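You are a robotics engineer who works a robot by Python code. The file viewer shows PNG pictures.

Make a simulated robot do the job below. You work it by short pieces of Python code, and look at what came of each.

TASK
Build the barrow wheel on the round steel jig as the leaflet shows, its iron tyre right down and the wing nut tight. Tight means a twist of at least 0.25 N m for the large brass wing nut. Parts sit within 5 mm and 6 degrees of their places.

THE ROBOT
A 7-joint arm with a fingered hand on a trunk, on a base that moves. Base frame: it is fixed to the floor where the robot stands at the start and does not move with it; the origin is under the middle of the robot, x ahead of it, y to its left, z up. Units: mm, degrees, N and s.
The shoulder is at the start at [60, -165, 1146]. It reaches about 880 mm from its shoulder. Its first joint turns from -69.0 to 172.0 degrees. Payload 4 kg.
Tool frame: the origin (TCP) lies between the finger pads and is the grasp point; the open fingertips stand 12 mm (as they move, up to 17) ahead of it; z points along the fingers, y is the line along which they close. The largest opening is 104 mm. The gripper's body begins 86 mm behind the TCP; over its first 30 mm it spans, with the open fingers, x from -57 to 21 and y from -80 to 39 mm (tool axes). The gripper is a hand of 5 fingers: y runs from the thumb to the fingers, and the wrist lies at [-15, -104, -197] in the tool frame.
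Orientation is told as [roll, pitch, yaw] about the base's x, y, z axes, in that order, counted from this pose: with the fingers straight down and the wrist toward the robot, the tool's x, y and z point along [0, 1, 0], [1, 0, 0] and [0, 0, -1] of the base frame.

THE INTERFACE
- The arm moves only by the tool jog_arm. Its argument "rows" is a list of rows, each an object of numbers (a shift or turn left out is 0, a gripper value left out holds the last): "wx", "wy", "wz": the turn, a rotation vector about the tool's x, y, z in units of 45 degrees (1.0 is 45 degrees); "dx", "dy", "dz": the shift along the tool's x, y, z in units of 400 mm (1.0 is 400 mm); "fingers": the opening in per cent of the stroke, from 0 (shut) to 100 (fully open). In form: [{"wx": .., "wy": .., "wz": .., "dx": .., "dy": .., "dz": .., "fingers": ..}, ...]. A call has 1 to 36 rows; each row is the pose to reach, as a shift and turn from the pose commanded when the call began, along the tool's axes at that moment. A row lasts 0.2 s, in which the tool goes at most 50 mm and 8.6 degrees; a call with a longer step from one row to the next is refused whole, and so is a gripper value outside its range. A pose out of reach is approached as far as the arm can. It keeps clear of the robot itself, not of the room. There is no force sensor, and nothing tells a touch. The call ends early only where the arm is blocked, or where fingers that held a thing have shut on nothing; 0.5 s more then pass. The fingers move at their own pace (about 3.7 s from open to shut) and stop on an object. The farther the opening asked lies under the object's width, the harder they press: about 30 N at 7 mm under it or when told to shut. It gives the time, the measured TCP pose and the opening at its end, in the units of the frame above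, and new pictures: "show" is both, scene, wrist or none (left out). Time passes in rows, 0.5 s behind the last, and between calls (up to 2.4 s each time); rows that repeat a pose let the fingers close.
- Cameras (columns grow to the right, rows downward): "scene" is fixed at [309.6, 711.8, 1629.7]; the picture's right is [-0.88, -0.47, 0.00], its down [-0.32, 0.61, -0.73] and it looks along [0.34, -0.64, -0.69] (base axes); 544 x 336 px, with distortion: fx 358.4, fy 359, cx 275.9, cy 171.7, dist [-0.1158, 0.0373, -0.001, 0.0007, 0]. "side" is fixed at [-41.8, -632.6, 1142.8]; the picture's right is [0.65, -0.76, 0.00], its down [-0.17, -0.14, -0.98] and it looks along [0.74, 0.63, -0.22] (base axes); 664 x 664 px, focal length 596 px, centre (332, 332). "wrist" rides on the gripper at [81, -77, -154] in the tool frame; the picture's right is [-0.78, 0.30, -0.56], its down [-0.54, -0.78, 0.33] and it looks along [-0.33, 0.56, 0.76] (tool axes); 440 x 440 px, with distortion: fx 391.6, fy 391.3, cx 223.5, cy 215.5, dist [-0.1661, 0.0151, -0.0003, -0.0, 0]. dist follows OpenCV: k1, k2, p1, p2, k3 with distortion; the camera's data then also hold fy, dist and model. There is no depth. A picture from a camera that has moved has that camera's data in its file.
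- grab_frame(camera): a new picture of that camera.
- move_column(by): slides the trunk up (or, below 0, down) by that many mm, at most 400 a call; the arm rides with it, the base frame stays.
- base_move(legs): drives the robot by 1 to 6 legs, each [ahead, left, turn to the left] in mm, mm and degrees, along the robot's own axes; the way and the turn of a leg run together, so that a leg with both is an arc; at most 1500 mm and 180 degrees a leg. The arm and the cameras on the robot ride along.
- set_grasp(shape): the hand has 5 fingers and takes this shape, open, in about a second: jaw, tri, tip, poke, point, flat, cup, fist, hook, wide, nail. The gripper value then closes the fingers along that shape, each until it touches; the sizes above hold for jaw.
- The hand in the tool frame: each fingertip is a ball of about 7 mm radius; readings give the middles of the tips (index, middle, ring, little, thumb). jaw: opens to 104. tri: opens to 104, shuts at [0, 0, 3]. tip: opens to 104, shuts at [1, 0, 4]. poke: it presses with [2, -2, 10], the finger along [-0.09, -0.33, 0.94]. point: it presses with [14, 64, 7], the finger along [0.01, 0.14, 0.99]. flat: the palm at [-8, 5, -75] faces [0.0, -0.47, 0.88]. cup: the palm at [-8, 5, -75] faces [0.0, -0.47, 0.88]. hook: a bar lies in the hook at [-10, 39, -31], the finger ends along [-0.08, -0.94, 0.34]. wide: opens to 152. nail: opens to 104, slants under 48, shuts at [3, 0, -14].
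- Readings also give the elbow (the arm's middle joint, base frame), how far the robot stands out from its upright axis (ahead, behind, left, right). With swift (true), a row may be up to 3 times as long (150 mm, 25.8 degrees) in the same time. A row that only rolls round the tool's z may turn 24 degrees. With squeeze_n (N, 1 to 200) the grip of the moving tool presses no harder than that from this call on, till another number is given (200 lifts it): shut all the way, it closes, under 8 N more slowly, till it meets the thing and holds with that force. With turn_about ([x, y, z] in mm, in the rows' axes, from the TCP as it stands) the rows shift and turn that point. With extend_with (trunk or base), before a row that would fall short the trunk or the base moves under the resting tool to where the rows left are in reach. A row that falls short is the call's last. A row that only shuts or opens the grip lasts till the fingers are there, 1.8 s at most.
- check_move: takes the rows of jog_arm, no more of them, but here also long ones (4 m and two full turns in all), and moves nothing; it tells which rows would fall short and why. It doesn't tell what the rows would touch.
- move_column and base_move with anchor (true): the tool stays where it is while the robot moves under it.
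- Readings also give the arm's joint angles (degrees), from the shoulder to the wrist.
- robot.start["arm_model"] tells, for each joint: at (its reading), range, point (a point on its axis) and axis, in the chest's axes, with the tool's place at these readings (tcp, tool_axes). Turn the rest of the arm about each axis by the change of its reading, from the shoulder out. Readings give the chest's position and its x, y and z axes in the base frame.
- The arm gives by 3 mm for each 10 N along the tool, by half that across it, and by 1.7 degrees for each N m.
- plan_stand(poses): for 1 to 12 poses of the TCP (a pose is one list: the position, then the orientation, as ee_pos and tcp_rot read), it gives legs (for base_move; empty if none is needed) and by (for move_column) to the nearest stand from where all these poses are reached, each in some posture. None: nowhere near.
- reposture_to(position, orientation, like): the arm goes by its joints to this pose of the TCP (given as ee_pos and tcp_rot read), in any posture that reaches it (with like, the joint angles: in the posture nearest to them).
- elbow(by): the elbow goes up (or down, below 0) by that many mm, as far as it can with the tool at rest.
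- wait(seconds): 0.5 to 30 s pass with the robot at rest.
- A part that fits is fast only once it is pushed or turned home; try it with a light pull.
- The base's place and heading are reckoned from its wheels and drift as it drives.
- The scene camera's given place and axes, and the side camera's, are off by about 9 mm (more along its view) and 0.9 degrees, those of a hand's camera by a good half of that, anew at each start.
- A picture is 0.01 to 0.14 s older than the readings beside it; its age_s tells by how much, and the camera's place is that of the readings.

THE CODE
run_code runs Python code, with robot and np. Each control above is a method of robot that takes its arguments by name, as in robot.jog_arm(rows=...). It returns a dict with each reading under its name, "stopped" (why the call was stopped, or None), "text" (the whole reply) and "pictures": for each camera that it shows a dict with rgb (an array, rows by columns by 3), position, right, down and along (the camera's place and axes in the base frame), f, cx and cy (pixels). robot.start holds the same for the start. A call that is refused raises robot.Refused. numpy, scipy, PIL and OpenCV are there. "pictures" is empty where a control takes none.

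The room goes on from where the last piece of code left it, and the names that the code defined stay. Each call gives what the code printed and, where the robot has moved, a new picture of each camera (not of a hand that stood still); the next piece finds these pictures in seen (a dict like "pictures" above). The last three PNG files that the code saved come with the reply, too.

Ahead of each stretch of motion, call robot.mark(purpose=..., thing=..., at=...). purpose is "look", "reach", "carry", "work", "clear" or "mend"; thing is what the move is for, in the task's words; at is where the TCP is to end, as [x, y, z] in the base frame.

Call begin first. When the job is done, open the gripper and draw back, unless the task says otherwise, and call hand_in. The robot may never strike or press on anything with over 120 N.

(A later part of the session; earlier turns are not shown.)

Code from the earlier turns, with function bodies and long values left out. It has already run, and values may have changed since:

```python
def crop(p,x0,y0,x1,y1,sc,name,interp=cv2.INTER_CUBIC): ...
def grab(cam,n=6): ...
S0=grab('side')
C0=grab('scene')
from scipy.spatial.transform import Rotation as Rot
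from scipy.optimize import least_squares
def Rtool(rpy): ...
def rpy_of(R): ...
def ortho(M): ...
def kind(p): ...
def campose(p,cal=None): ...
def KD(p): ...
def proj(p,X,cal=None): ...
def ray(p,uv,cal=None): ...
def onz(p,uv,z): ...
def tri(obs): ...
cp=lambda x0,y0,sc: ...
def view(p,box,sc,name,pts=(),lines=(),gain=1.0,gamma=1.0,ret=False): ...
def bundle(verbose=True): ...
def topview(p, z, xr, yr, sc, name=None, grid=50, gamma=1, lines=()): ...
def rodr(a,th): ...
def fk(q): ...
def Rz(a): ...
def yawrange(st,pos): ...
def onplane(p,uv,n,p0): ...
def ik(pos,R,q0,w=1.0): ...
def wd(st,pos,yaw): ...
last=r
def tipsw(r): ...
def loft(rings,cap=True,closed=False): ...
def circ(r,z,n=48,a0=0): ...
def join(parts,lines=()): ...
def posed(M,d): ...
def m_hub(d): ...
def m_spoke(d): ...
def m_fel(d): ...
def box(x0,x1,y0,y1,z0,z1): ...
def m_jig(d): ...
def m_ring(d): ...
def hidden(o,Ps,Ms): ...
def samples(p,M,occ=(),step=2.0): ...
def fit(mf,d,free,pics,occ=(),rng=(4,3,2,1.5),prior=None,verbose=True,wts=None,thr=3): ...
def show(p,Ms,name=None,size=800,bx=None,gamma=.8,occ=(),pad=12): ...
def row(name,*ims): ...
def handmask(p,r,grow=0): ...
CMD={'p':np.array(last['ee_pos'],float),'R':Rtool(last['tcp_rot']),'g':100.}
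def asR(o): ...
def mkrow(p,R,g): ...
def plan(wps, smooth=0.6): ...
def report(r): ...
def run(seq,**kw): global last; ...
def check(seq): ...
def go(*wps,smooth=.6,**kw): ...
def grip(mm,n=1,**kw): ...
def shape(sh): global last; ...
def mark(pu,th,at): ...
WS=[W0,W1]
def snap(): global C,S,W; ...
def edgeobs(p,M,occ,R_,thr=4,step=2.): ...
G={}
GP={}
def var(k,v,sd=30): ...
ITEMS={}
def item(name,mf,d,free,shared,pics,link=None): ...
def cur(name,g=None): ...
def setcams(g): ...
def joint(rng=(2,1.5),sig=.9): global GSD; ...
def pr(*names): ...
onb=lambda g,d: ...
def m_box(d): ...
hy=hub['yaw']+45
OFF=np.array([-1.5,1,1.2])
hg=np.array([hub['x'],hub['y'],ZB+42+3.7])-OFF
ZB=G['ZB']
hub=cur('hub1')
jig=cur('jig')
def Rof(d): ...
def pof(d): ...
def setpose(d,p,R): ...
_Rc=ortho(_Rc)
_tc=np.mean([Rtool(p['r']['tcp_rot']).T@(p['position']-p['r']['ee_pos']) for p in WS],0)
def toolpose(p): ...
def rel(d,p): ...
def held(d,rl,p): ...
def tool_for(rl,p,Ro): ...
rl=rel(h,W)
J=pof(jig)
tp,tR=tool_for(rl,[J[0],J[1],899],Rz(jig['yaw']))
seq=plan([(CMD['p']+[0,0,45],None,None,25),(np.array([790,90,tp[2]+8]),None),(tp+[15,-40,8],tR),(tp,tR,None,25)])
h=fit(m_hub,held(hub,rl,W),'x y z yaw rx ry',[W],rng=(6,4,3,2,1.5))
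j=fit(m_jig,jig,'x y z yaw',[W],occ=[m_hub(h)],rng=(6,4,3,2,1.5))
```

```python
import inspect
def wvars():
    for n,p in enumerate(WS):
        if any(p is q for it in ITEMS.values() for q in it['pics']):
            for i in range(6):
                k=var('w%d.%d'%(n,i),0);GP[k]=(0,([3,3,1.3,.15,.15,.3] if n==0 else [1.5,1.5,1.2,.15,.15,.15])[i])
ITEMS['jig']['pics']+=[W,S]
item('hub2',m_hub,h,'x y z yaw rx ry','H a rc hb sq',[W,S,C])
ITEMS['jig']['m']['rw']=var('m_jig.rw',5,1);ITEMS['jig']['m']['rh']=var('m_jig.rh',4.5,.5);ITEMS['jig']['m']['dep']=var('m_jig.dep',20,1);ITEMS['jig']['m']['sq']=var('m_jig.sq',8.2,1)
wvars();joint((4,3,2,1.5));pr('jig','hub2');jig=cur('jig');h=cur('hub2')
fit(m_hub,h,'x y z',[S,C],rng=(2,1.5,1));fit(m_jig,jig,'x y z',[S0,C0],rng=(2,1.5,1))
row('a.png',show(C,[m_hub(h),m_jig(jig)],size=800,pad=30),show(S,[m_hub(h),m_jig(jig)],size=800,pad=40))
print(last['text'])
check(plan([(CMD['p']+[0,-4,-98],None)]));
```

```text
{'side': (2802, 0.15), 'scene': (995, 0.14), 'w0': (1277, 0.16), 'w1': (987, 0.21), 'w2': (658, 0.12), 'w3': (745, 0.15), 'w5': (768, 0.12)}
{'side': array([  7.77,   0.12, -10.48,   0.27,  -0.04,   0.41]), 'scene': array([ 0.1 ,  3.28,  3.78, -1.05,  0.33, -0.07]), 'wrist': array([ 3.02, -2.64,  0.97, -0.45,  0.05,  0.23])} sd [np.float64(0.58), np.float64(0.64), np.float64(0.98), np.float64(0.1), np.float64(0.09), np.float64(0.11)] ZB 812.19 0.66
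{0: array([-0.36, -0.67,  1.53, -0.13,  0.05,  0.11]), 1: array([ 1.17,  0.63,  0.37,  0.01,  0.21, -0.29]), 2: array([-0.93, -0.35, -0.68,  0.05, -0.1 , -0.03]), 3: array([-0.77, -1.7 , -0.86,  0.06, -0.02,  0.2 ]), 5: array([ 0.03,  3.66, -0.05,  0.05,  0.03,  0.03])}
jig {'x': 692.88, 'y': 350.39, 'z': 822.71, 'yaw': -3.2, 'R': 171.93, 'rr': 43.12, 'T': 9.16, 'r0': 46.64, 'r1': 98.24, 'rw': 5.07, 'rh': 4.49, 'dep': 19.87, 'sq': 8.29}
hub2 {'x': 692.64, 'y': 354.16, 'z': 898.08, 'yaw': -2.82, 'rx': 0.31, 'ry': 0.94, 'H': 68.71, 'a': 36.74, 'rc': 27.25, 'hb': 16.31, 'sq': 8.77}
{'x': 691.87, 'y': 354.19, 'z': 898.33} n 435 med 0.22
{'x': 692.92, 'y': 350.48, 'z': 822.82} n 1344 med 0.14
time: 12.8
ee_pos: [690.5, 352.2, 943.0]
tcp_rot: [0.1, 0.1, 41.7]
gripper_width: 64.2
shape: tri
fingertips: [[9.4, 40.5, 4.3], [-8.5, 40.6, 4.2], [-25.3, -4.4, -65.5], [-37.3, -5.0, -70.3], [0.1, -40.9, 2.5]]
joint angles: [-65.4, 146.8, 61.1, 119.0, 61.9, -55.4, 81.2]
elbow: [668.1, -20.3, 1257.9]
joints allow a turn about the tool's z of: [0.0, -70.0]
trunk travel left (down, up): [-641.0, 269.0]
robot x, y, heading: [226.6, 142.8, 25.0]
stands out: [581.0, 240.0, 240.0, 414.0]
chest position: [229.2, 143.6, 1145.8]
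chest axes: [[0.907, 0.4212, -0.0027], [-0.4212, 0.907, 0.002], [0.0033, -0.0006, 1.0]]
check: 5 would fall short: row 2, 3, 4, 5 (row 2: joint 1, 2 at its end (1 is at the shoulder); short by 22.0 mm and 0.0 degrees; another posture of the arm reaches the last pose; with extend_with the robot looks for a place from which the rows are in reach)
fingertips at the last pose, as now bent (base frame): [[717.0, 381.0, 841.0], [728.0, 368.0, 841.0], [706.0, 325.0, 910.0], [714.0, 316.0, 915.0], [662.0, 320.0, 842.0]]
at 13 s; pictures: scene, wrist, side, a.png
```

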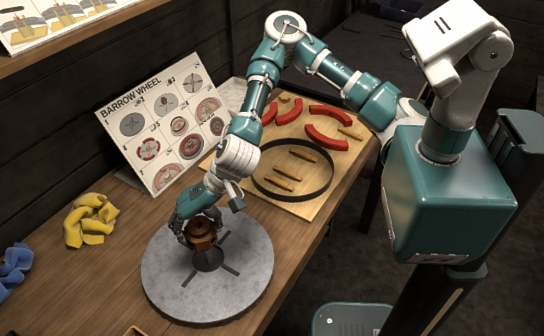

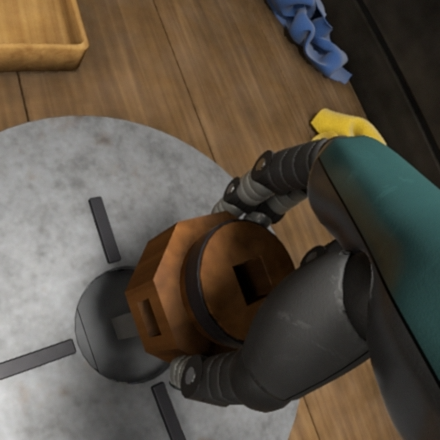

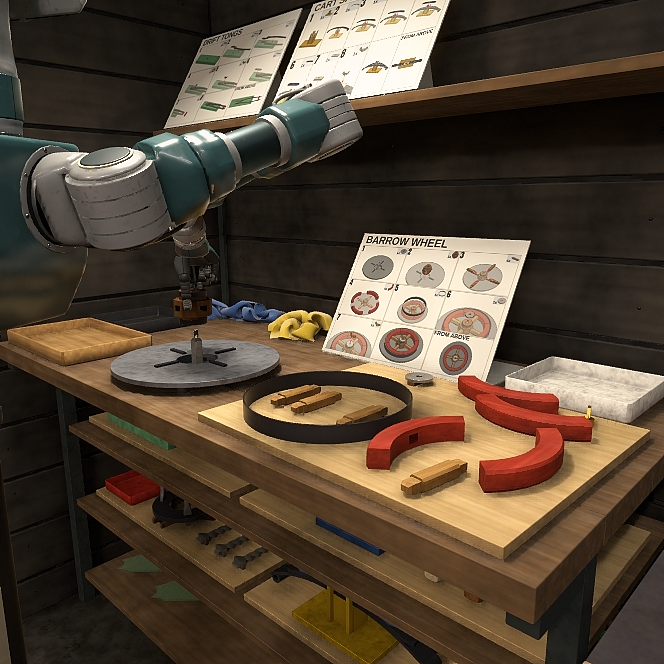

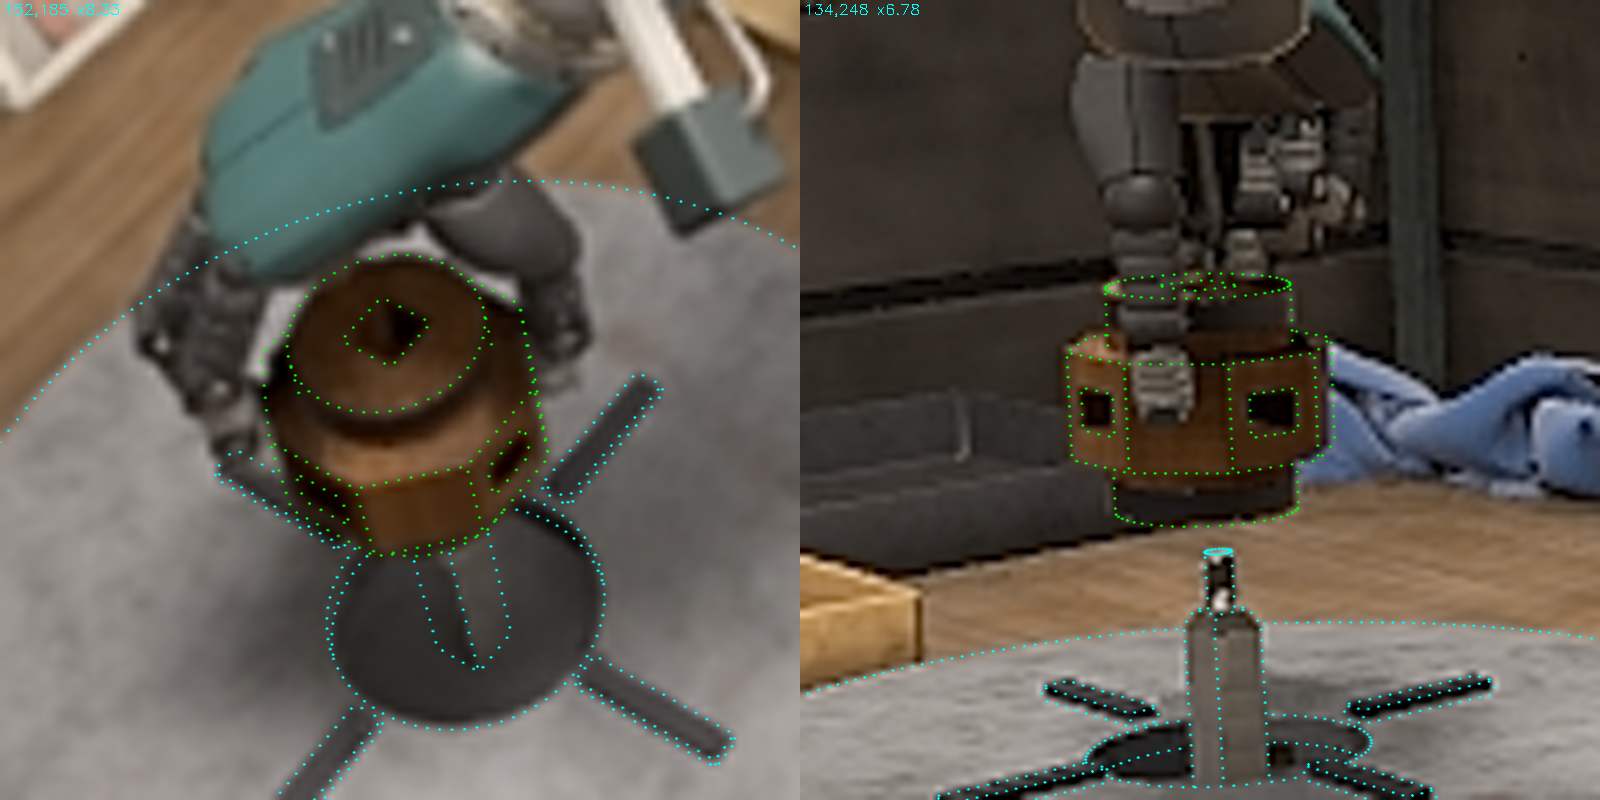

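```python
last=robot.move_column(by=-105,anchor=True);report(last)
def Rv(v): return Rot.from_rotvec(np.radians(v)).as_matrix()
def localize(p,Ms,occ=(),rng=(8,5,3,2,1.5),sd=(3,3,2,.15,.15,.2),verbose=True):
    # adjust a wrist picture's pose so that known, standing things fit
    p['adj']=np.array(p.get('adj',np.zeros(6)),float)
    for R_ in rng:
        obs=[(M['V'],edgeobs(p,M,list(occ)+[m for m in Ms if m is not M],R_)) for M in Ms];obs=[o for o in obs if o[1] is not None]
        def res(v):
            p['adj']=v.copy()
            return np.concatenate([((proj(p,V[a]*(1-t)+V[b]*t)-q)*nr).sum(1)*w for V,(_,a,b,t,q,nr,w) in obs])
        v=p['adj'].copy()
        for it in range(6):
            r0=res(v);Jm=np.array([(res(v+.01*np.eye(6)[i])-r0)/.01 for i in range(6)]).T;w=1/(1+(r0/(.3*R_))**2)
            v=v-np.linalg.solve(Jm.T@(Jm*w[:,None])+np.diag(1/np.array(sd)**2),Jm.T@(w*r0)+v/np.array(sd)**2)
        r0=res(v)
    if verbose: print('adj',p['adj'],'n',len(r0),'med',round(np.median(np.abs(r0)),2))
def toolpose(p):
    R=ortho(np.array([p['right'],p['down'],p['along']]).T)@_Rc.T;a=p.get('adj',np.zeros(6));R=Rv(a[3:])@R
    return p['position']+a[:3]-R@_tc,R
def cmd_for(d,p_goal,R_goal,pic=None,rg=1.0):
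    # commanded pose that brings the held thing (seen at d in pic) to the goal
    t,R=toolpose(pic or W);dR=Rot.from_rotvec(rg*Rot.from_matrix(R_goal@Rof(d).T).as_rotvec()).as_matrix()
    return CMD['p']+(np.array(p_goal)+dR@(t-pof(d))-t),dR@CMD['R']
snap()
h=fit(m_hub,held(cur('hub2'),rl,W),'x y z yaw rx ry',[W],rng=(6,4,3,2,1.5));rl=rel(h,W)
localize(W,[m_jig(jig)],[m_hub(h)]);h=held(h,rl,W);print(pof(h),h['yaw'],h['rx'],h['ry'])
```

```text
t 15.1 pos [690.8, 352.2, 943.5] [0.2, 0.2, 41.6] err [-0.41  0.44 -0.62] [-0.06  0.13 -0.02] w 65.2  
   q [-54.7, 145.2, 67.4, 116.1, 80.5, -59.9, 69.2] chest [228.0, 142.5, 1041.8] tips [[9.4, 40.5, 4.3], [-9.5, 40.4, 4.0], [-25.3, -4.4, -65.5], [-37.3, -5.0, -70.3], [1.3, -41.0, 3.2]]
pic 6
{'x': 692.77, 'y': 350.88, 'z': 898.51, 'yaw': -3.74, 'rx': 0.48, 'ry': 0.82} n 458 med 0.12
adj [0.17 3.67 0.16 0.04 0.06 0.01] n 458 med 0.12
[692.71 354.71 898.53] -3.727898350177416 0.5198752636092778 0.8886066410369903
at 15 s; pictures: scene, wrist, side
```

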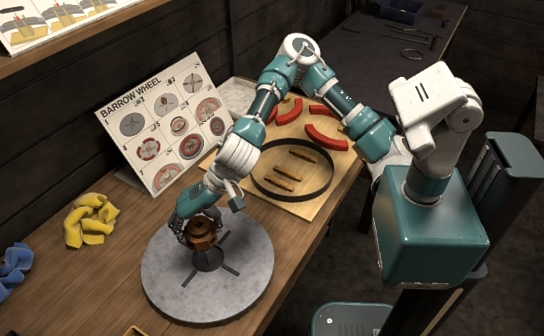

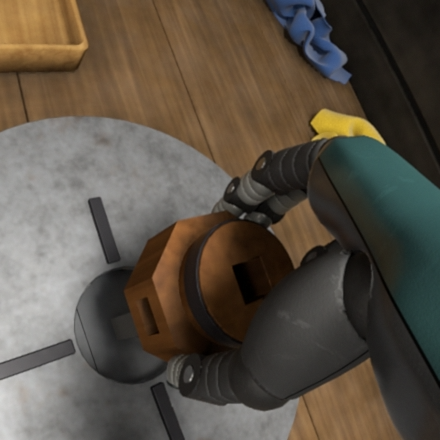

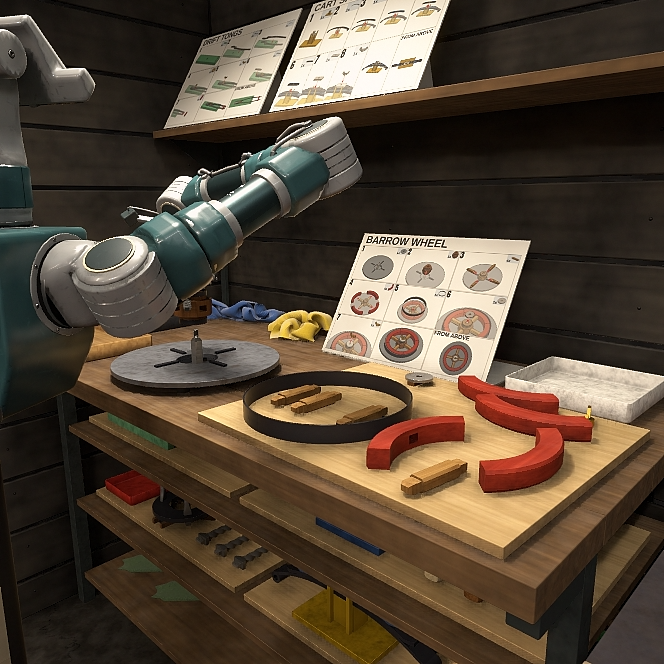

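```python
J=pof(jig);JY=jig['yaw']
p1,R1=cmd_for(h,[J[0],J[1],889],Rz(JY))
check(plan([(p1,R1,None,8),(p1-[0,0,90],R1,None,8)]))
go((p1,R1,None,8),(p1-[0,0,37],R1,None,8));snap()
def track(mf,d,Ms,rng=(6,4,3,2,1.5),free='x y z yaw rx ry',**kw):
    global rl
    if 'adj' not in W: W['adj']=np.array([p for p in WS if 'adj' in p][-1]['adj'])
    d=fit(mf,held(d,rl,W),free,[W],rng=rng,verbose=False,**kw);r2=rel(d,W)
    localize(W,Ms,[mf(d)]);d=held(d,r2,W)
    print('held',pof(d),'yaw %.2f rx %.2f ry %.2f'%(d['yaw'],d['rx'],d['ry']),'in tool',r2[0],'slip',r2[0]-rl[0]);rl=r2;return d
h=track(m_hub,h,[m_jig(jig)])
```

```text
check: 15 every row is in reach
fingertips at the last pose, as now bent (base frame): [[714.0, 381.0, 840.0], [726.0, 368.0, 840.0], [702.0, 327.0, 909.0], [710.0, 318.0, 914.0], [659.0, 321.0, 841.0]]
t 17.2 pos [691.1, 349.0, 896.8] [-0.7, -0.3, 42.2] err [ 0.42  1.17 -0.77] [0.11 0.05 0.04] w 64.1  
   q [-58.4, 145.4, 64.2, 119.0, 71.9, -57.7, 74.6] chest [230.2, 142.9, 1040.8] tips [[9.4, 40.5, 4.3], [-9.5, 40.4, 4.0], [-25.3, -4.4, -65.5], [-37.3, -5.0, -70.3], [0.3, -41.4, 2.8]]
pic 7
adj [-1.08  3.08 -2.04  0.01 -0.03  0.02] n 594 med 0.16
held [693.3  350.13 851.18] yaw -2.59 rx -0.61 ry -0.67 in tool [-1.88  0.44 44.78] slip [-1.33  0.04 -0.15]
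at 17 s; pictures: scene, wrist, side
```

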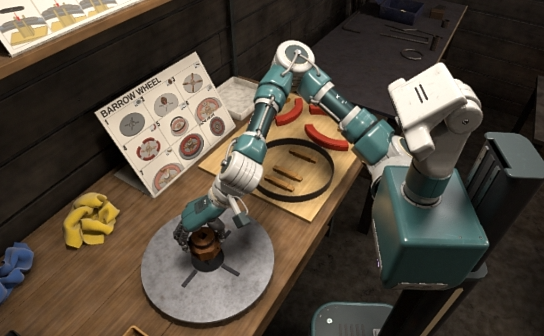

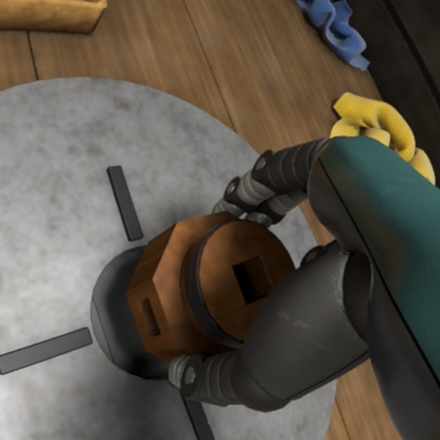

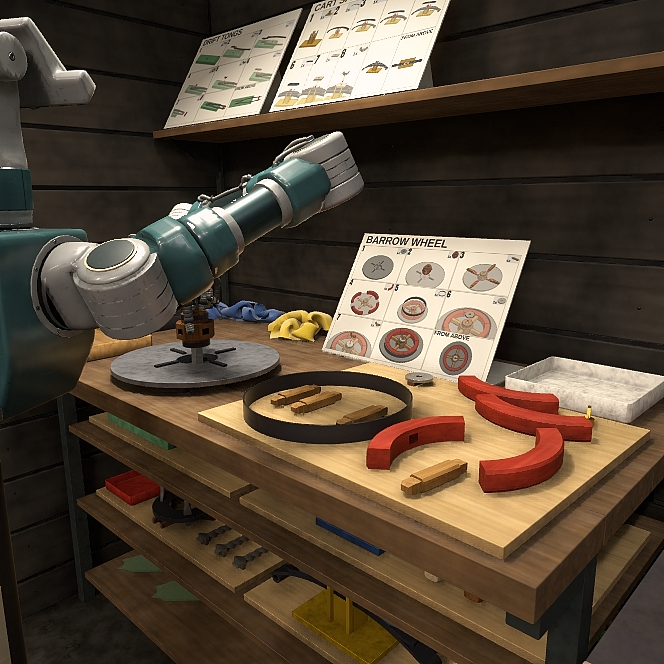

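```python
p1,R1=cmd_for(h,[J[0],J[1],840],Rz(JY),rg=.6)
mark('work','hub',p1-[0,0,40])
go((p1,R1,None,12),(p1-[0,0,30],R1,None,12),(p1-[0,0,41],R1,None,5));snap()
h=track(m_hub,h,[m_jig(jig)])
row('a.png',show(W,[m_hub(h),m_jig(jig)],size=800,pad=50),show(S,[m_hub(h),m_jig(jig)],size=800,pad=30))
```

```text
t 19.1 pos [690.7, 348.5, 847.9] [-0.5, -0.4, 41.6] err [0.12 0.69 2.48] [-0.04 -0.29 -0.2 ] w 63.7  
   q [-63.3, 146.8, 60.6, 119.6, 62.9, -55.5, 81.1] chest [228.7, 141.5, 1041.3] tips [[9.7, 39.9, 3.7], [-8.1, 40.3, 5.0], [-25.3, -4.4, -65.5], [-37.3, -5.0, -70.3], [0.7, -42.4, 3.2]]
pic 8
adj [-1.65  3.21 -3.18 -0.03 -0.08 -0.09] n 662 med 0.14
held [692.88 350.62 802.54] yaw -3.07 rx -0.09 ry -0.22 in tool [-1.44 -0.06 43.81] slip [ 0.44 -0.5  -0.97]
at 19 s; pictures: scene, wrist, side, a.png
```

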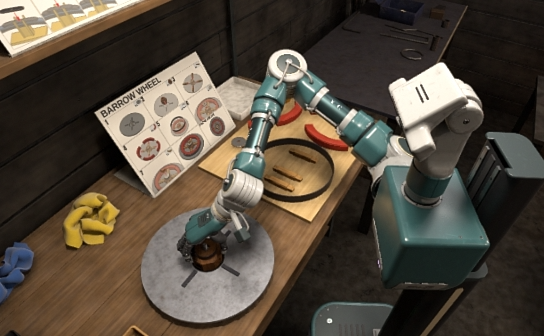

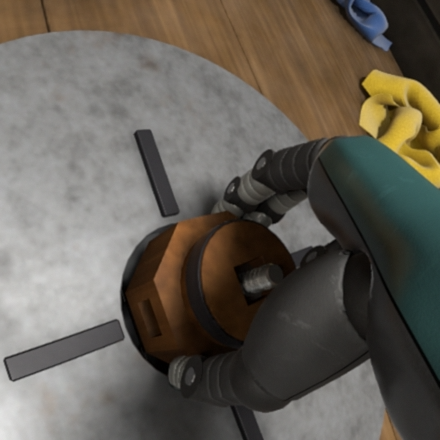

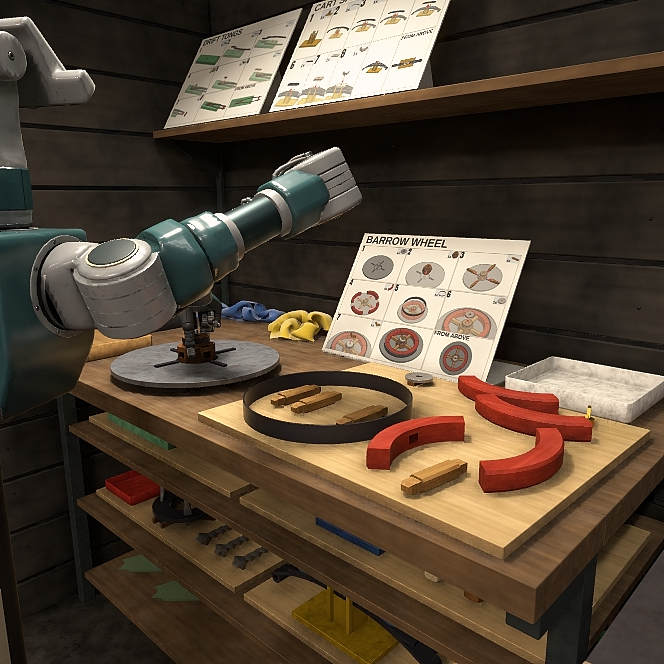

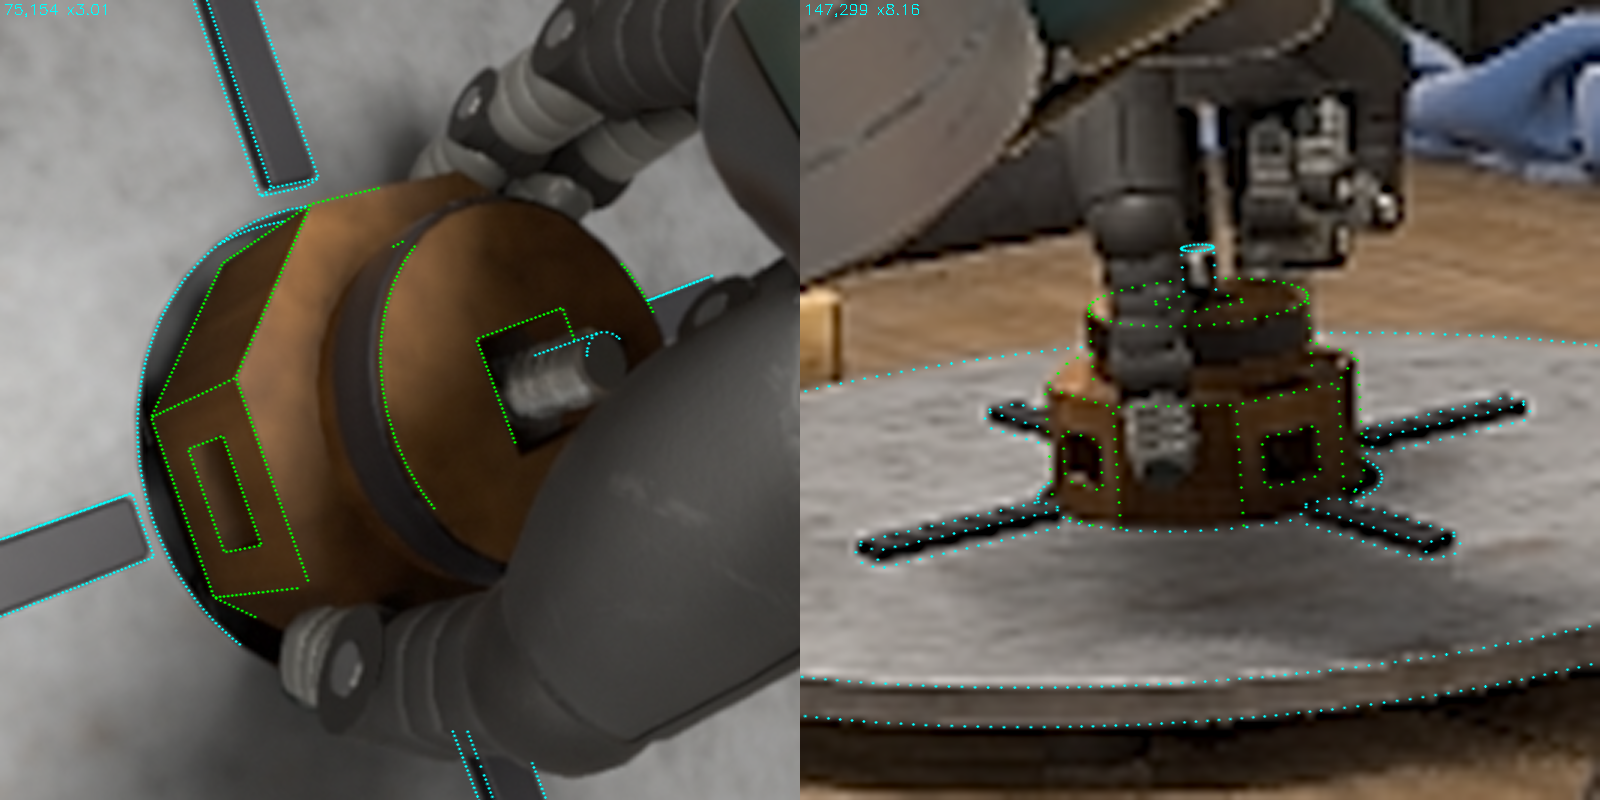

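```python
hubJ=dict(h,x=J[0],y=J[1],z=802.6,yaw=JY,rx=0,ry=0)
ITEMS['jig']['pics']+=[WS[7],WS[8]]
item('hub7',m_hub,held(h,rl,WS[7]),'x y z yaw rx ry','H a rc hb sq',[WS[7],WS[7]['S']])
item('hubJ',m_hub,h,'x y z yaw','H a rc hb sq mw mh',[W,S,C])
for n in(7,8):
    for i in range(6): var('w%d.%d'%(n,i),WS[n]['adj'][i])
mark('clear','hub',CMD['p']+[0,0,128])
run([(CMD['p']+[0,0,3],CMD['R'],90/1.04)]*4)
last=robot.move_column(by=125);CMD['p']=CMD['p']+[0,0,125];report(last)
def ikw(pos,o,q0=(50,60,-50,100,70,-60,-20.)):
    Rb=ortho(np.array(last['chest axes']).T);c=np.array(last['chest position'])
    q,e,pp=ik(Rb.T@(np.array(pos)-c),Rb.T@asR(o),np.array(q0,float));return q,e,Rb@pp[3]+c
print(ikw([653,27,950],85.4))
snap()
```

```text
t 20.4 pos [689.5, 347.5, 848.2] [-0.6, -0.3, 41.8] err [-1.08 -0.31 -0.22] [-0.18 -0.28  0.  ] w 88.1  
   q [-64.2, 146.3, 61.5, 119.8, 62.6, -56.4, 80.6] chest [229.4, 141.6, 1042.0] tips [[9.5, 52.5, 3.7], [-7.5, 51.7, 4.0], [-24.6, -7.2, -57.9], [-36.7, -6.8, -64.6], [0.2, -53.3, 4.1]]
t 22.5 pos [690.0, 348.5, 972.8] [-0.4, -0.3, 41.7] err [-0.58  0.69 -0.62] [-0.03 -0.15 -0.1 ] w 88.2  
   q [-64.2, 146.1, 61.4, 119.9, 62.5, -56.2, 80.7] chest [230.3, 141.6, 1165.4] tips [[9.5, 52.5, 3.7], [-7.5, 51.7, 4.0], [-25.0, -6.8, -54.9], [-36.9, -8.6, -62.1], [0.2, -53.3, 4.1]]
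(array([ 61.45, 104.78, -69.85, 128.42, 117.56, -51.28, -47.29]), np.float64(0.026425891301335148), array([ 440.89, -305.68, 1204.97]))
pic 9
at 23 s; pictures: scene, wrist, side
```

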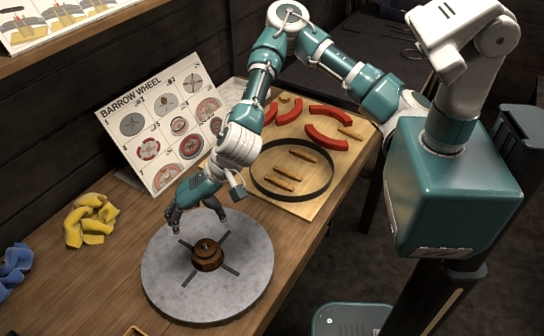

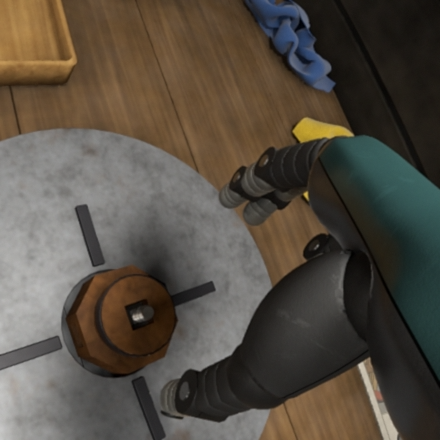

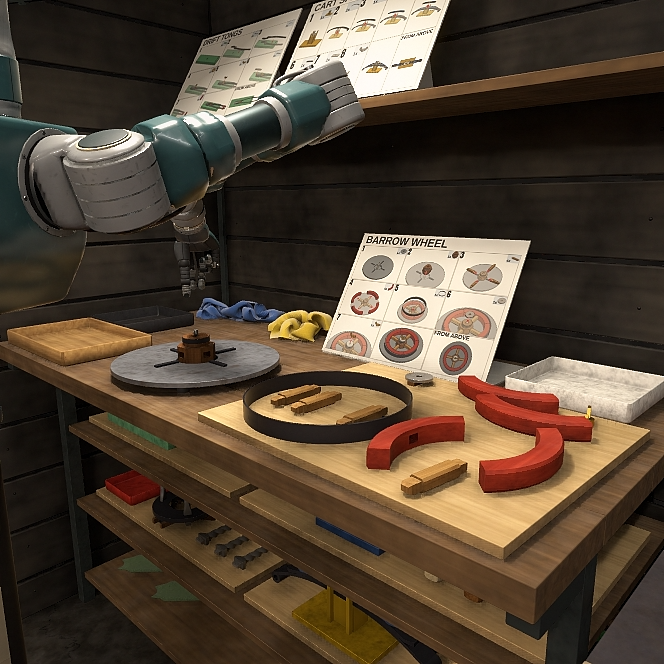

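```python
W['adj']=np.array([0,3.5,0,0,0,0.]);localize(W,[m_jig(jig),m_hub(hubJ)])
def addpic(p,*names):
    n=[i for i,q in enumerate(WS) if q is p][0]
    for i in range(6): var('w%d.%d'%(n,i),p.get('adj',np.zeros(6))[i])
    for k in names: ITEMS[k]['pics'].append(p)
addpic(W,'jig','hubJ');wvars();joint((3,2,1.5));pr('jig','hubJ');jig=cur('jig');hubJ=cur('hubJ');ZB=G['ZB']
def manifold(pos,o,q0,j,vals):
    Rb=ortho(np.array(last['chest axes']).T);c=np.array(last['chest position']);pl=Rb.T@(np.array(pos)-c);R=Rb.T@asR(o);q=np.array(q0,float)
    for v in vals:
        def f(q):
            p,Rc,pp,_=fk(q);return np.concatenate([pl-p,300*Rot.from_matrix(R@Rc.T).as_rotvec(),[q[j]-v]])
        r=least_squares(f,q);q=r.x;print(np.round(q),round(r.cost,2),np.round(Rb@fk(q)[2][3]+c))
manifold([653,27,950],85.4,(0,60,-20,128,60,-70,-30),0,[20,10,0,-10,-20,-30,-50])
qa=np.array(last['joint angles'])
for qb in([-10,65,-15,128,70,-75,-38],):
    Rb=ortho(np.array(last['chest axes']).T);c=np.array(last['chest position'])
    for t in np.linspace(0,1,6): p,R,pp,_=fk(qa*(1-t)+np.array(qb)*t);print(np.round(Rb@p+c),np.round(rpy_of(Rb@R)))
```

```text
adj [ 0.1   3.06 -0.49  0.08  0.07 -0.11] n 809 med 0.13
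{'side': (2998, 0.15), 'scene': (1059, 0.15), 'w0': (1282, 0.16), 'w1': (993, 0.21), 'w2': (657, 0.13), 'w3': (743, 0.15), 'w5': (769, 0.12), 'w7': (881, 0.14), 'w8': (963, 0.14), 'w9': (809, 0.13)}
{'side': array([ 6.82, -0.02, -9.45,  0.28,  0.04,  0.42]), 'scene': array([ 0.29,  2.79,  5.08, -1.04,  0.32,  0.01]), 'wrist': array([ 2.38, -2.86,  1.53, -0.47,  0.17,  0.28])} sd [np.float64(0.54), np.float64(0.61), np.float64(0.93), np.float64(0.08), np.float64(0.07), np.float64(0.1)] ZB 812.62 0.65
{0: array([-0.6 , -0.58,  1.88, -0.07,  0.07,  0.11]), 1: array([ 1.43,  0.19,  0.68,  0.01,  0.25, -0.31]), 2: array([-0.68, -1.27, -0.12,  0.04, -0.08, -0.03]), 3: array([-0.22, -2.51, -0.23,  0.04,  0.01,  0.17]), 5: array([ 0.07,  2.21,  0.73,  0.05, -0.01,  0.11]), 6: array([0.17, 3.67, 0.16, 0.04, 0.06, 0.01]), 7: array([-0.85,  1.65, -1.03,  0.  , -0.03,  0.07]), 8: array([-1.07,  1.49, -2.35,  0.05, -0.05, -0.04]), 9: array([-0.19,  2.02,  0.26,  0.01, -0.  , -0.03])}
jig {'x': 693.76, 'y': 349.37, 'z': 823.27, 'yaw': -3.22, 'R': 171.81, 'rr': 43.43, 'T': 9.24, 'r0': 46.97, 'r1': 98.47, 'rw': 4.98, 'rh': 3.92, 'dep': 20.21, 'sq': 8.32}
hubJ {'x': 693.48, 'y': 349.58, 'z': 803.0, 'yaw': -3.06, 'H': 68.54, 'a': 36.66, 'rc': 27.21, 'hb': 16.27, 'sq': 8.77, 'mw': 8.49, 'mh': 6.56}
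[  20.   17.   40.  128.   69. -142.  -43.] 0.0 [511. -27. 868.]
[  10.   29.   35.  128.   80. -126.  -37.] 0.0 [ 485. -109.  880.]
[   0.   41.   33.  128.   87. -111.  -35.] 0.0 [ 464. -182.  915.]
[-10.  51.  33. 128.  93. -98. -35.] 0.0 [ 449. -235.  963.]
[-20.  60.  36. 128.  97. -87. -36.] 0.0 [ 441. -268. 1009.]
[-30.  65.  41. 128. 100. -79. -37.] 0.0 [ 438. -287. 1047.]
[-50.  72.  54. 128. 105. -69. -39.] 0.0 [ 436. -303. 1100.]
[689. 350. 972.] [-1. -0. 42.]
[774. 185. 967.] [-18.   6.  39.]
[777.  43. 941.] [-24.  17.  40.]
[728. -34. 884.] [-19.  28.  50.]
[656. -29. 816.] [-5. 31. 74.]
[583.  50. 767.] [  5.  19. 103.]
at 23 s; pictures: none, as the robot has not moved
```

```python
sp=cur('s1');print(pof(sp),sp['yaw'])
def spoke_grasp(sp,side,flip=False):
    # side=+1: the hub will lie on the tool's +x side
    y=sp['yaw']+90-(180 if flip else 0);R=asR(y)
    return pof(sp)-R@[side*9,0,0]+[0,0,5.5],y
gp,gy=spoke_grasp(sp,-1)
mark('reach','spoke',gp)
tgt=np.array([gp[0],gp[1],950.])
last=robot.reposture_to(position=tgt.tolist(),orientation=[0,0,float(gy)],like=[-22,61,37,128,98,-85,-36])
CMD['p'],CMD['R']=tgt,asR(gy);report(last)
go((gp+[0,0,45],gy,34,10));snap()
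```

```text
[654.5   26.63 821.58] -4.481171509892936
t 26.0 pos [644.8, 26.2, 950.8] [-0.1, -0.2, 85.6] err [-0.73 -1.14  0.8 ] [ 0.19 -0.12  0.08] w 88.2  
   q [-21.8, 60.0, 37.0, 130.3, 97.1, -86.1, -34.5] chest [228.0, 140.2, 1165.2] tips [[9.5, 52.5, 3.7], [-7.5, 51.7, 4.0], [-25.0, -6.8, -54.9], [-36.9, -8.6, -62.1], [0.2, -53.3, 4.1]]
t 28.8 pos [644.8, 26.8, 871.5] [0.0, -0.2, 85.5] err [-0.73 -0.54 -0.58] [ 0.2  -0.02 -0.02] w 34.6  
   q [-26.0, 53.7, 28.9, 127.4, 87.7, -80.0, -43.0] chest [227.9, 140.3, 1165.2] tips [[7.6, 24.2, 3.4], [-7.6, 24.0, 3.5], [-25.0, -6.8, -54.9], [-35.4, -9.3, -61.7], [0.5, -25.4, 2.7]]
pic 10
at 29 s; pictures: scene, wrist, side
```

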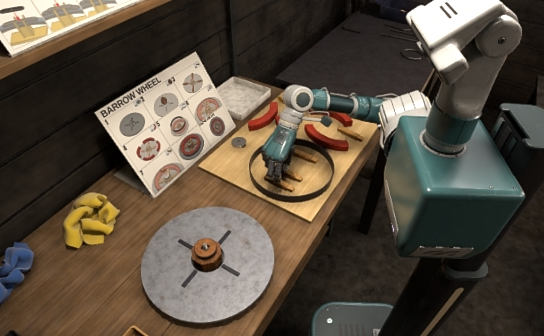

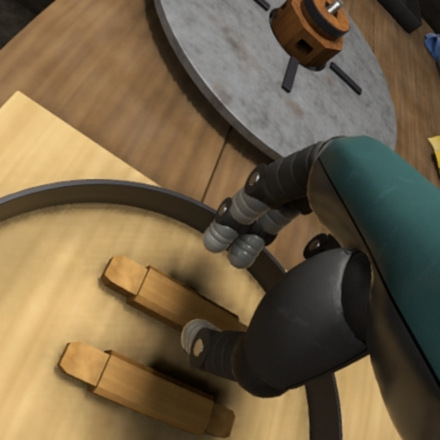

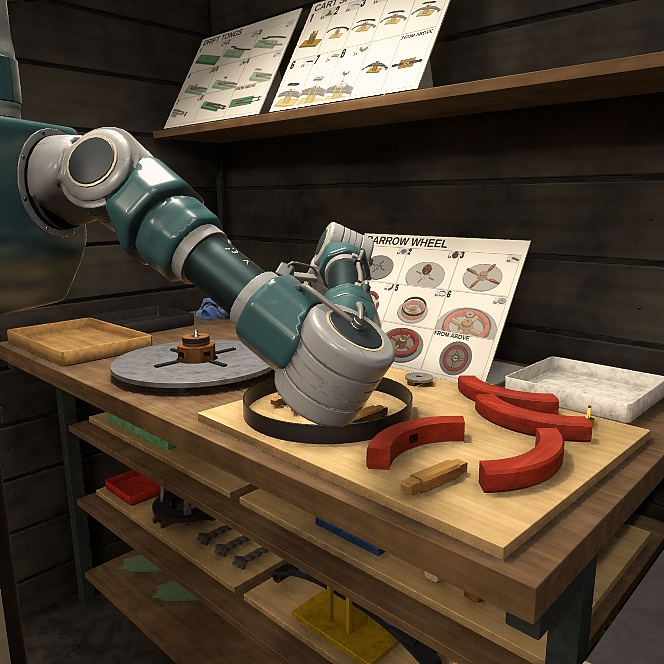

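```python
print(last['elbow'])
MM=lambda *ns:[ITEMS[n]['mf'](cur(n)) for n in ns]
ns=('s1','s2','tyre','board','jig','hubJ')
localize(W,MM(*ns));addpic(W,*ns)
for k in('s1','s2','s3','s4'):
    for q,v in dict(tw=8.2,th=6.2,t1=20,t2=20,c=3,tc=2.2,tl=6).items(): ITEMS[k]['m'][q]=var('m_spoke.'+q,v,1)
wvars();joint((3,2,1.5));pr('s1','s2','jig','hubJ');jig=cur('jig');hubJ=cur('hubJ');ZB=G['ZB']
show(W,MM(*ns),'a.png',size=1200,bx=(0,0,440,440));print(rel(cur('s1'),W))
```

```text
[403.2, -262.5, 984.4]
adj [ 0.09  0.39 -0.2  -0.39 -0.05 -0.22] n 1552 med 0.35
{'side': (3005, 0.16), 'scene': (1055, 0.15), 'w0': (1283, 0.16), 'w1': (996, 0.2), 'w2': (658, 0.12), 'w3': (735, 0.15), 'w10': (1549, 0.14), 'w5': (768, 0.12), 'w7': (893, 0.15), 'w8': (964, 0.14), 'w9': (808, 0.12)}
{'side': array([  7.51,   0.06, -10.5 ,   0.29,  -0.  ,   0.45]), 'scene': array([-0.74,  2.88,  3.73, -1.04,  0.38, -0.01]), 'wrist': array([ 2.3 , -2.95,  1.52, -0.49,  0.15,  0.27])} sd [np.float64(0.52), np.float64(0.57), np.float64(0.89), np.float64(0.08), np.float64(0.06), np.float64(0.09)] ZB 812.46 0.62
{0: array([-0.79, -1.04,  2.07, -0.09,  0.06,  0.12]), 1: array([ 1.03, -0.09,  0.78,  0.01,  0.22, -0.29]), 2: array([-1.07, -1.54, -0.11,  0.04, -0.12, -0.01]), 3: array([-0.52, -2.95, -0.15,  0.06,  0.03,  0.26]), 5: array([0.17, 2.77, 0.86, 0.07, 0.  , 0.13]), 6: array([0.17, 3.67, 0.16, 0.04, 0.06, 0.01]), 7: array([-0.84,  2.21, -0.9 ,  0.03, -0.02,  0.07]), 8: array([-1.04,  2.  , -2.35,  0.09, -0.06, -0.01]), 9: array([-0.05,  2.51,  0.31,  0.04,  0.  , -0.  ]), 10: array([ 0.26, -0.34, -1.03, -0.16, -0.04, -0.2 ])}
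s1 {'x': 654.05, 'y': 26.64, 'yaw': -4.94, 'w': 11.17, 'h': 9.01, 'Lb': 32.35, 'tw': 8.2, 'th': 5.91, 't1': 20.01, 't2': 19.82, 'c': 2.99, 'tc': 2.26, 'tl': 4.79}
s2 {'x': 649.7, 'y': -23.8, 'yaw': -4.96, 'w': 11.17, 'h': 9.01, 'Lb': 32.35, 'tw': 8.2, 'th': 5.91, 't1': 20.01, 't2': 19.82, 'c': 2.99, 'tc': 2.26, 'tl': 4.79}
jig {'x': 693.59, 'y': 350.13, 'z': 823.17, 'yaw': -3.19, 'R': 171.9, 'rr': 43.34, 'T': 8.98, 'r0': 46.95, 'r1': 98.36, 'rw': 4.97, 'rh': 4.17, 'dep': 20.09, 'sq': 8.32}
hubJ {'x': 693.5, 'y': 350.31, 'z': 802.72, 'yaw': -3.01, 'H': 68.63, 'a': 36.68, 'rc': 27.22, 'hb': 16.33, 'sq': 8.77, 'mw': 8.44, 'mh': 6.59}
(array([-7.4 ,  0.21, 48.85]), array([[-1., -0., -0.],
       [-0.,  1.,  0.],
       [ 0.,  0., -1.]]))
at 29 s; pictures: a.png
```

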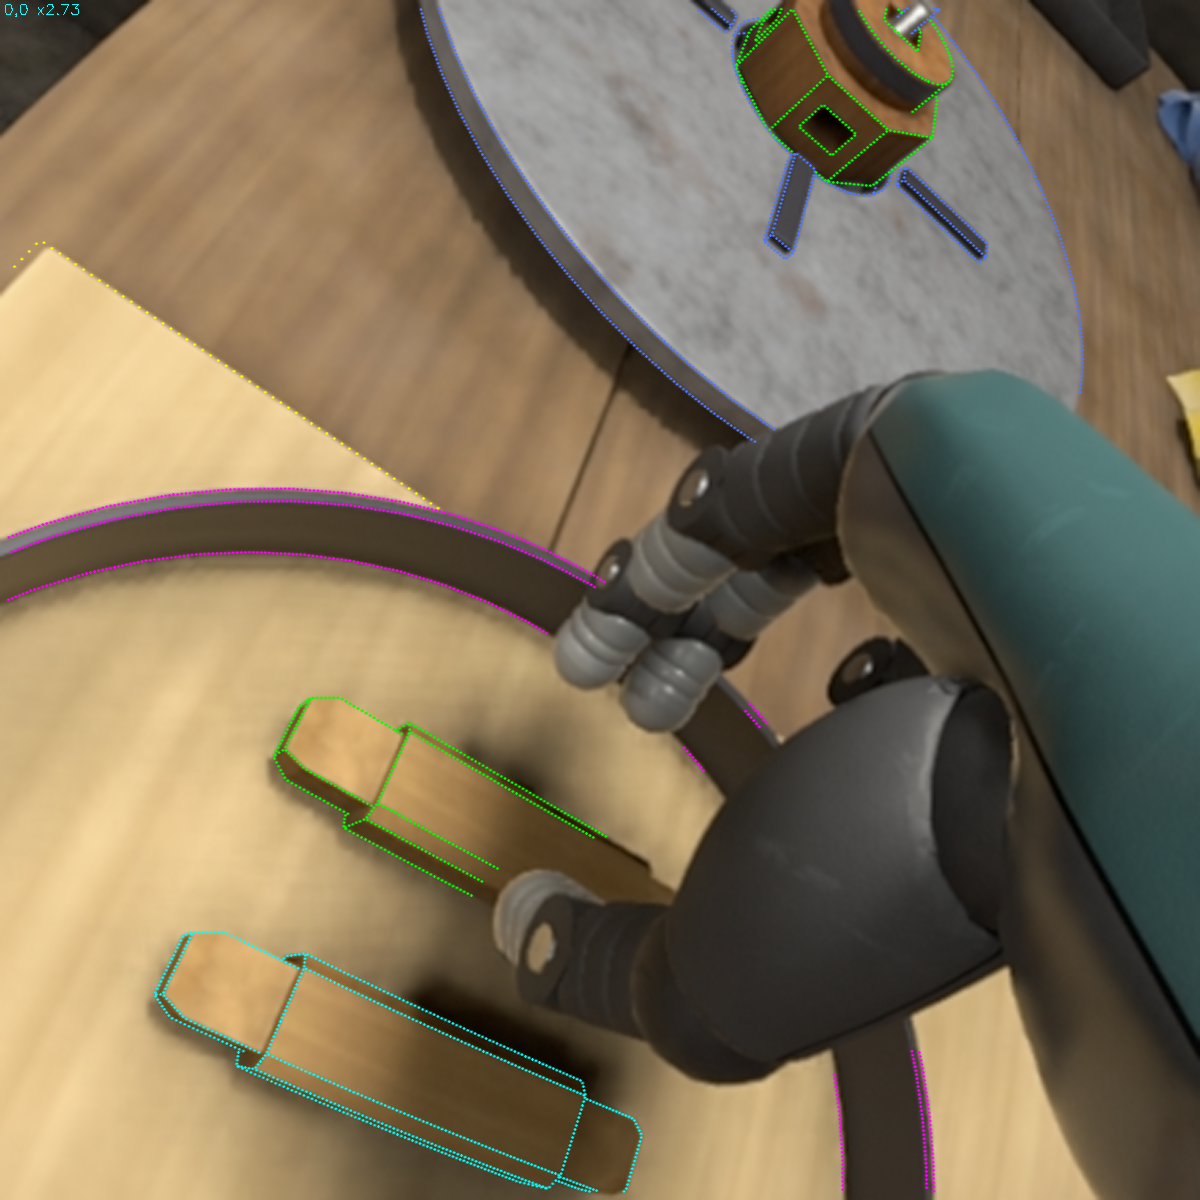

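```python
for tc in(_tc,np.array([81,-77,-154.])):
    _old=_tc;_tc=tc;t,R=toolpose(W);print(proj(W,np.array(last['fingertips'])@R.T+t)[[0,1,4]]*2.727,rel(cur('s1'),W)[0],rel(hubJ,WS[8])[0]);_tc=_old
_tc=np.array([81.6,-77.6,-154.])
def cmd_tool(p_goal,R_goal,pic=None):
    t,R=toolpose(pic or W);return CMD['p']+np.array(p_goal)-t,R_goal@R.T@CMD['R']
sp=cur('s1');gp,gy=spoke_grasp(sp,-1);gp[2]-=.5
p1,R1=cmd_tool(gp,asR(gy))
go((p1+[0,0,15],R1,None,18),(p1,R1,None,10));grip(8);snap()
W['adj']=WS[-2]['adj'].copy();localize(W,MM('s2','tyre','jig','hubJ'),MM('s1'))
sp=fit(m_spoke,sp,'x y z yaw rx ry',[W],rng=(6,4,3,2,1.5));rl=rel(sp,W);print(rl)
show(W,[m_spoke(sp)]+MM('s2'),'a.png',size=800,pad=50);
```

```text
[[599.12 662.08]
 [660.15 702.76]
 [546.48 925.33]] [-7.4   0.21 48.85] [-1.24  0.23 44.39]
[[591.59 664.22]
 [653.11 705.05]
 [537.75 929.02]] [-8.64  1.41 48.7 ] [-2.47  1.42 44.24]
t 30.4 pos [644.2, 26.6, 827.6] [0.0, -0.1, 85.5] err [-0.5  -1.69 -0.79] [ 0.16 -0.08  0.09] w 34.6  
   q [-27.2, 50.8, 24.0, 124.6, 83.4, -76.3, -47.5] chest [227.9, 140.3, 1165.2] tips [[7.6, 24.2, 3.4], [-7.6, 24.0, 3.5], [-25.0, -6.8, -54.9], [-35.4, -9.3, -61.7], [0.5, -25.4, 2.7]]
t 31.5 pos [644.0, 26.6, 827.3] [0.0, -0.1, 85.5] err [-0.7  -1.69 -1.09] [ 0.16 -0.08  0.09] w 15.2  
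   q [-27.2, 50.8, 24.0, 124.7, 83.3, -76.2, -47.5] chest [227.8, 140.3, 1165.2] tips [[8.6, 15.1, 3.9], [-8.4, 14.7, 3.6], [-24.7, -7.6, -60.1], [-35.9, -8.0, -65.6], [1.0, -14.9, 2.6]]
pic 11
adj [ 0.58 -0.4  -2.24 -0.08  0.06 -0.26] n 1195 med 0.13
{'x': 653.7, 'y': 27.87, 'z': 822.56, 'yaw': -4.87, 'rx': -1.51, 'ry': 0.48} n 227 med 0.12
(array([-9.09,  1.68,  4.04]), array([[-1.  , -0.  , -0.01],
       [-0.  ,  1.  ,  0.03],
       [ 0.01,  0.03, -1.  ]]))
at 32 s; pictures: scene, wrist, side, a.png
```

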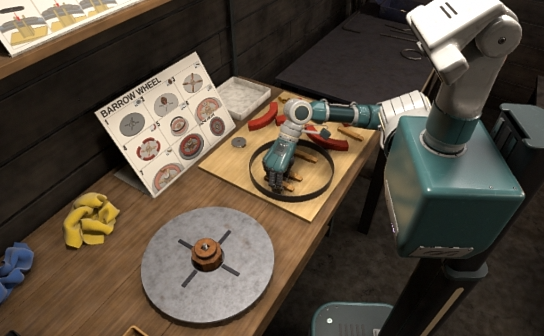

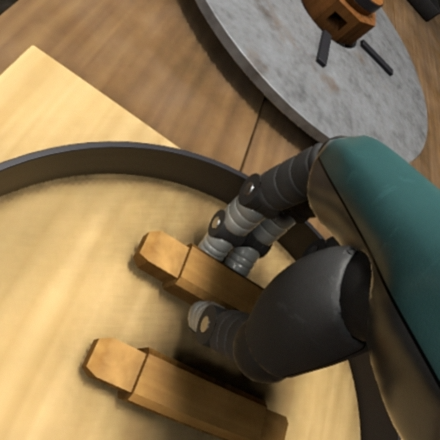

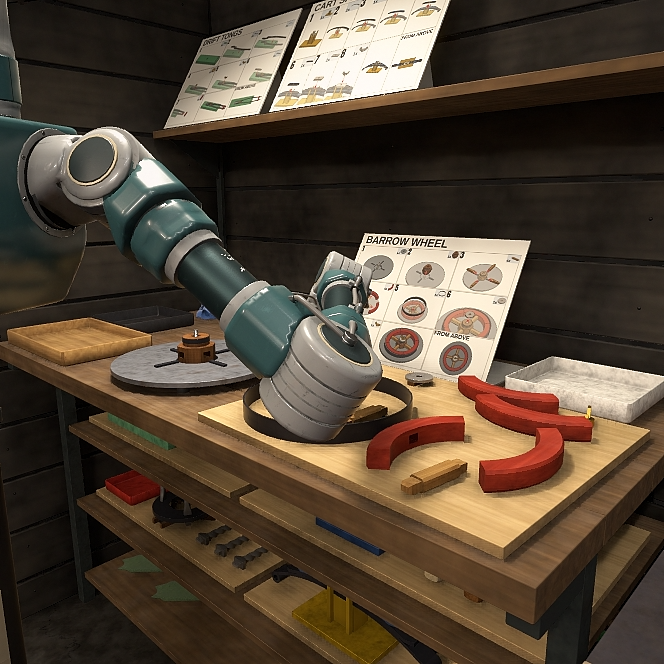

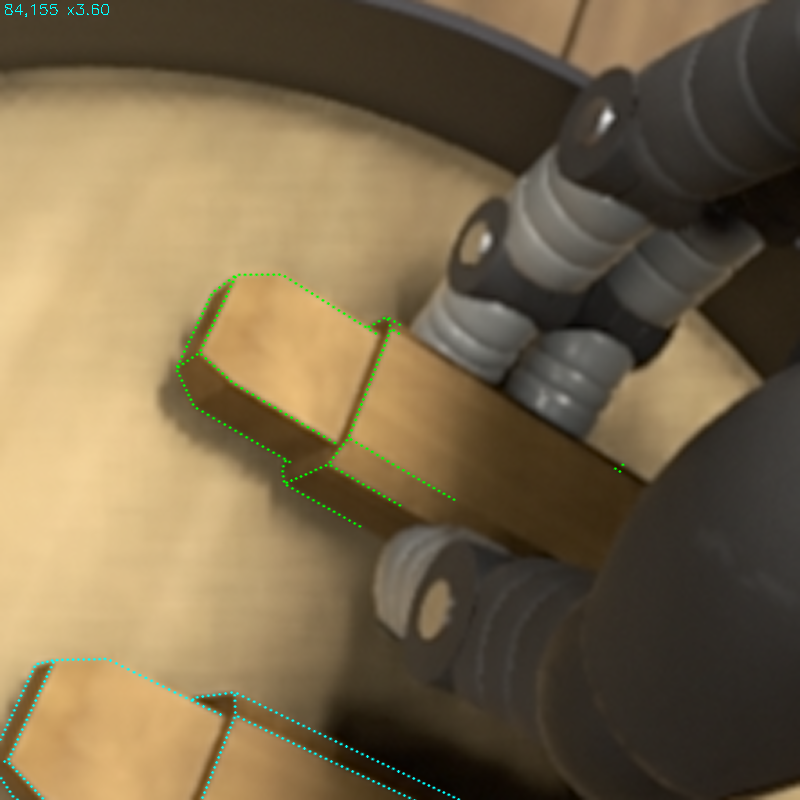

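```python
J=(pof(jig)+[hubJ['x'],hubJ['y'],jig['z']])/2;JY=-3.12;ZM=837.1
def rad(k,r,z): return np.array([J[0],J[1],0])+Rz(JY+90*k)@[r,0,0]+[0,0,z]
def near_yaw(y0,y): return y0+180*round((y-y0)/180)
k=2;Rg=Rz(JY)
p1,R1=cmd_for(dict(sp,rx=0,ry=0),rad(k,100,ZM+7),Rg);p1[1]-=1.5
seq=plan([(CMD['p']+[0,0,48],None,None,25),(p1+[0,-40,28],R1),(p1,R1,None,22)]);check(seq)
mark('carry','spoke',p1+[31,-2,-7])
run(seq);snap();print(last['elbow'])
JM=lambda:MM('jig','hubJ')
sp=track(m_spoke,sp,JM())
row('a.png',show(W,[m_spoke(sp)]+JM(),size=900,bx=(0,0,440,440)),show(S,[m_spoke(sp)]+JM(),size=900,pad=40))
```

```text
check: 13 every row is in reach
fingertips at the last pose, as now bent (base frame): [[577.0, 370.0, 846.0], [594.0, 369.0, 846.0], [609.0, 346.0, 910.0], [620.0, 345.0, 916.0], [583.0, 339.0, 847.0]]
t 34.6 pos [583.8, 355.5, 847.4] [0.1, 0.0, 87.0] err [-0.93  1.19 -2.53] [ 0.07  0.03 -0.17] w 12.9  
   q [27.3, 23.3, -41.4, 121.9, 44.0, -85.0, -3.1] chest [228.0, 142.5, 1166.7] tips [[8.9, 14.5, 3.5], [-6.3, 14.8, 3.5], [-24.6, -3.0, -64.9], [-37.2, -5.0, -70.9], [-1.8, -16.4, 4.1]]
pic 12
[548.1, -23.5, 890.3]
adj [ 0.91  1.63 -1.55  0.21  0.12  0.03] n 383 med 0.23
held [597.88 367.3  829.28] yaw 2.40 rx -2.09 ry 3.31 in tool [-12.33  10.52  16.93] slip [-3.24  8.84 12.89]
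at 35 s; pictures: scene, wrist, side, a.png
```

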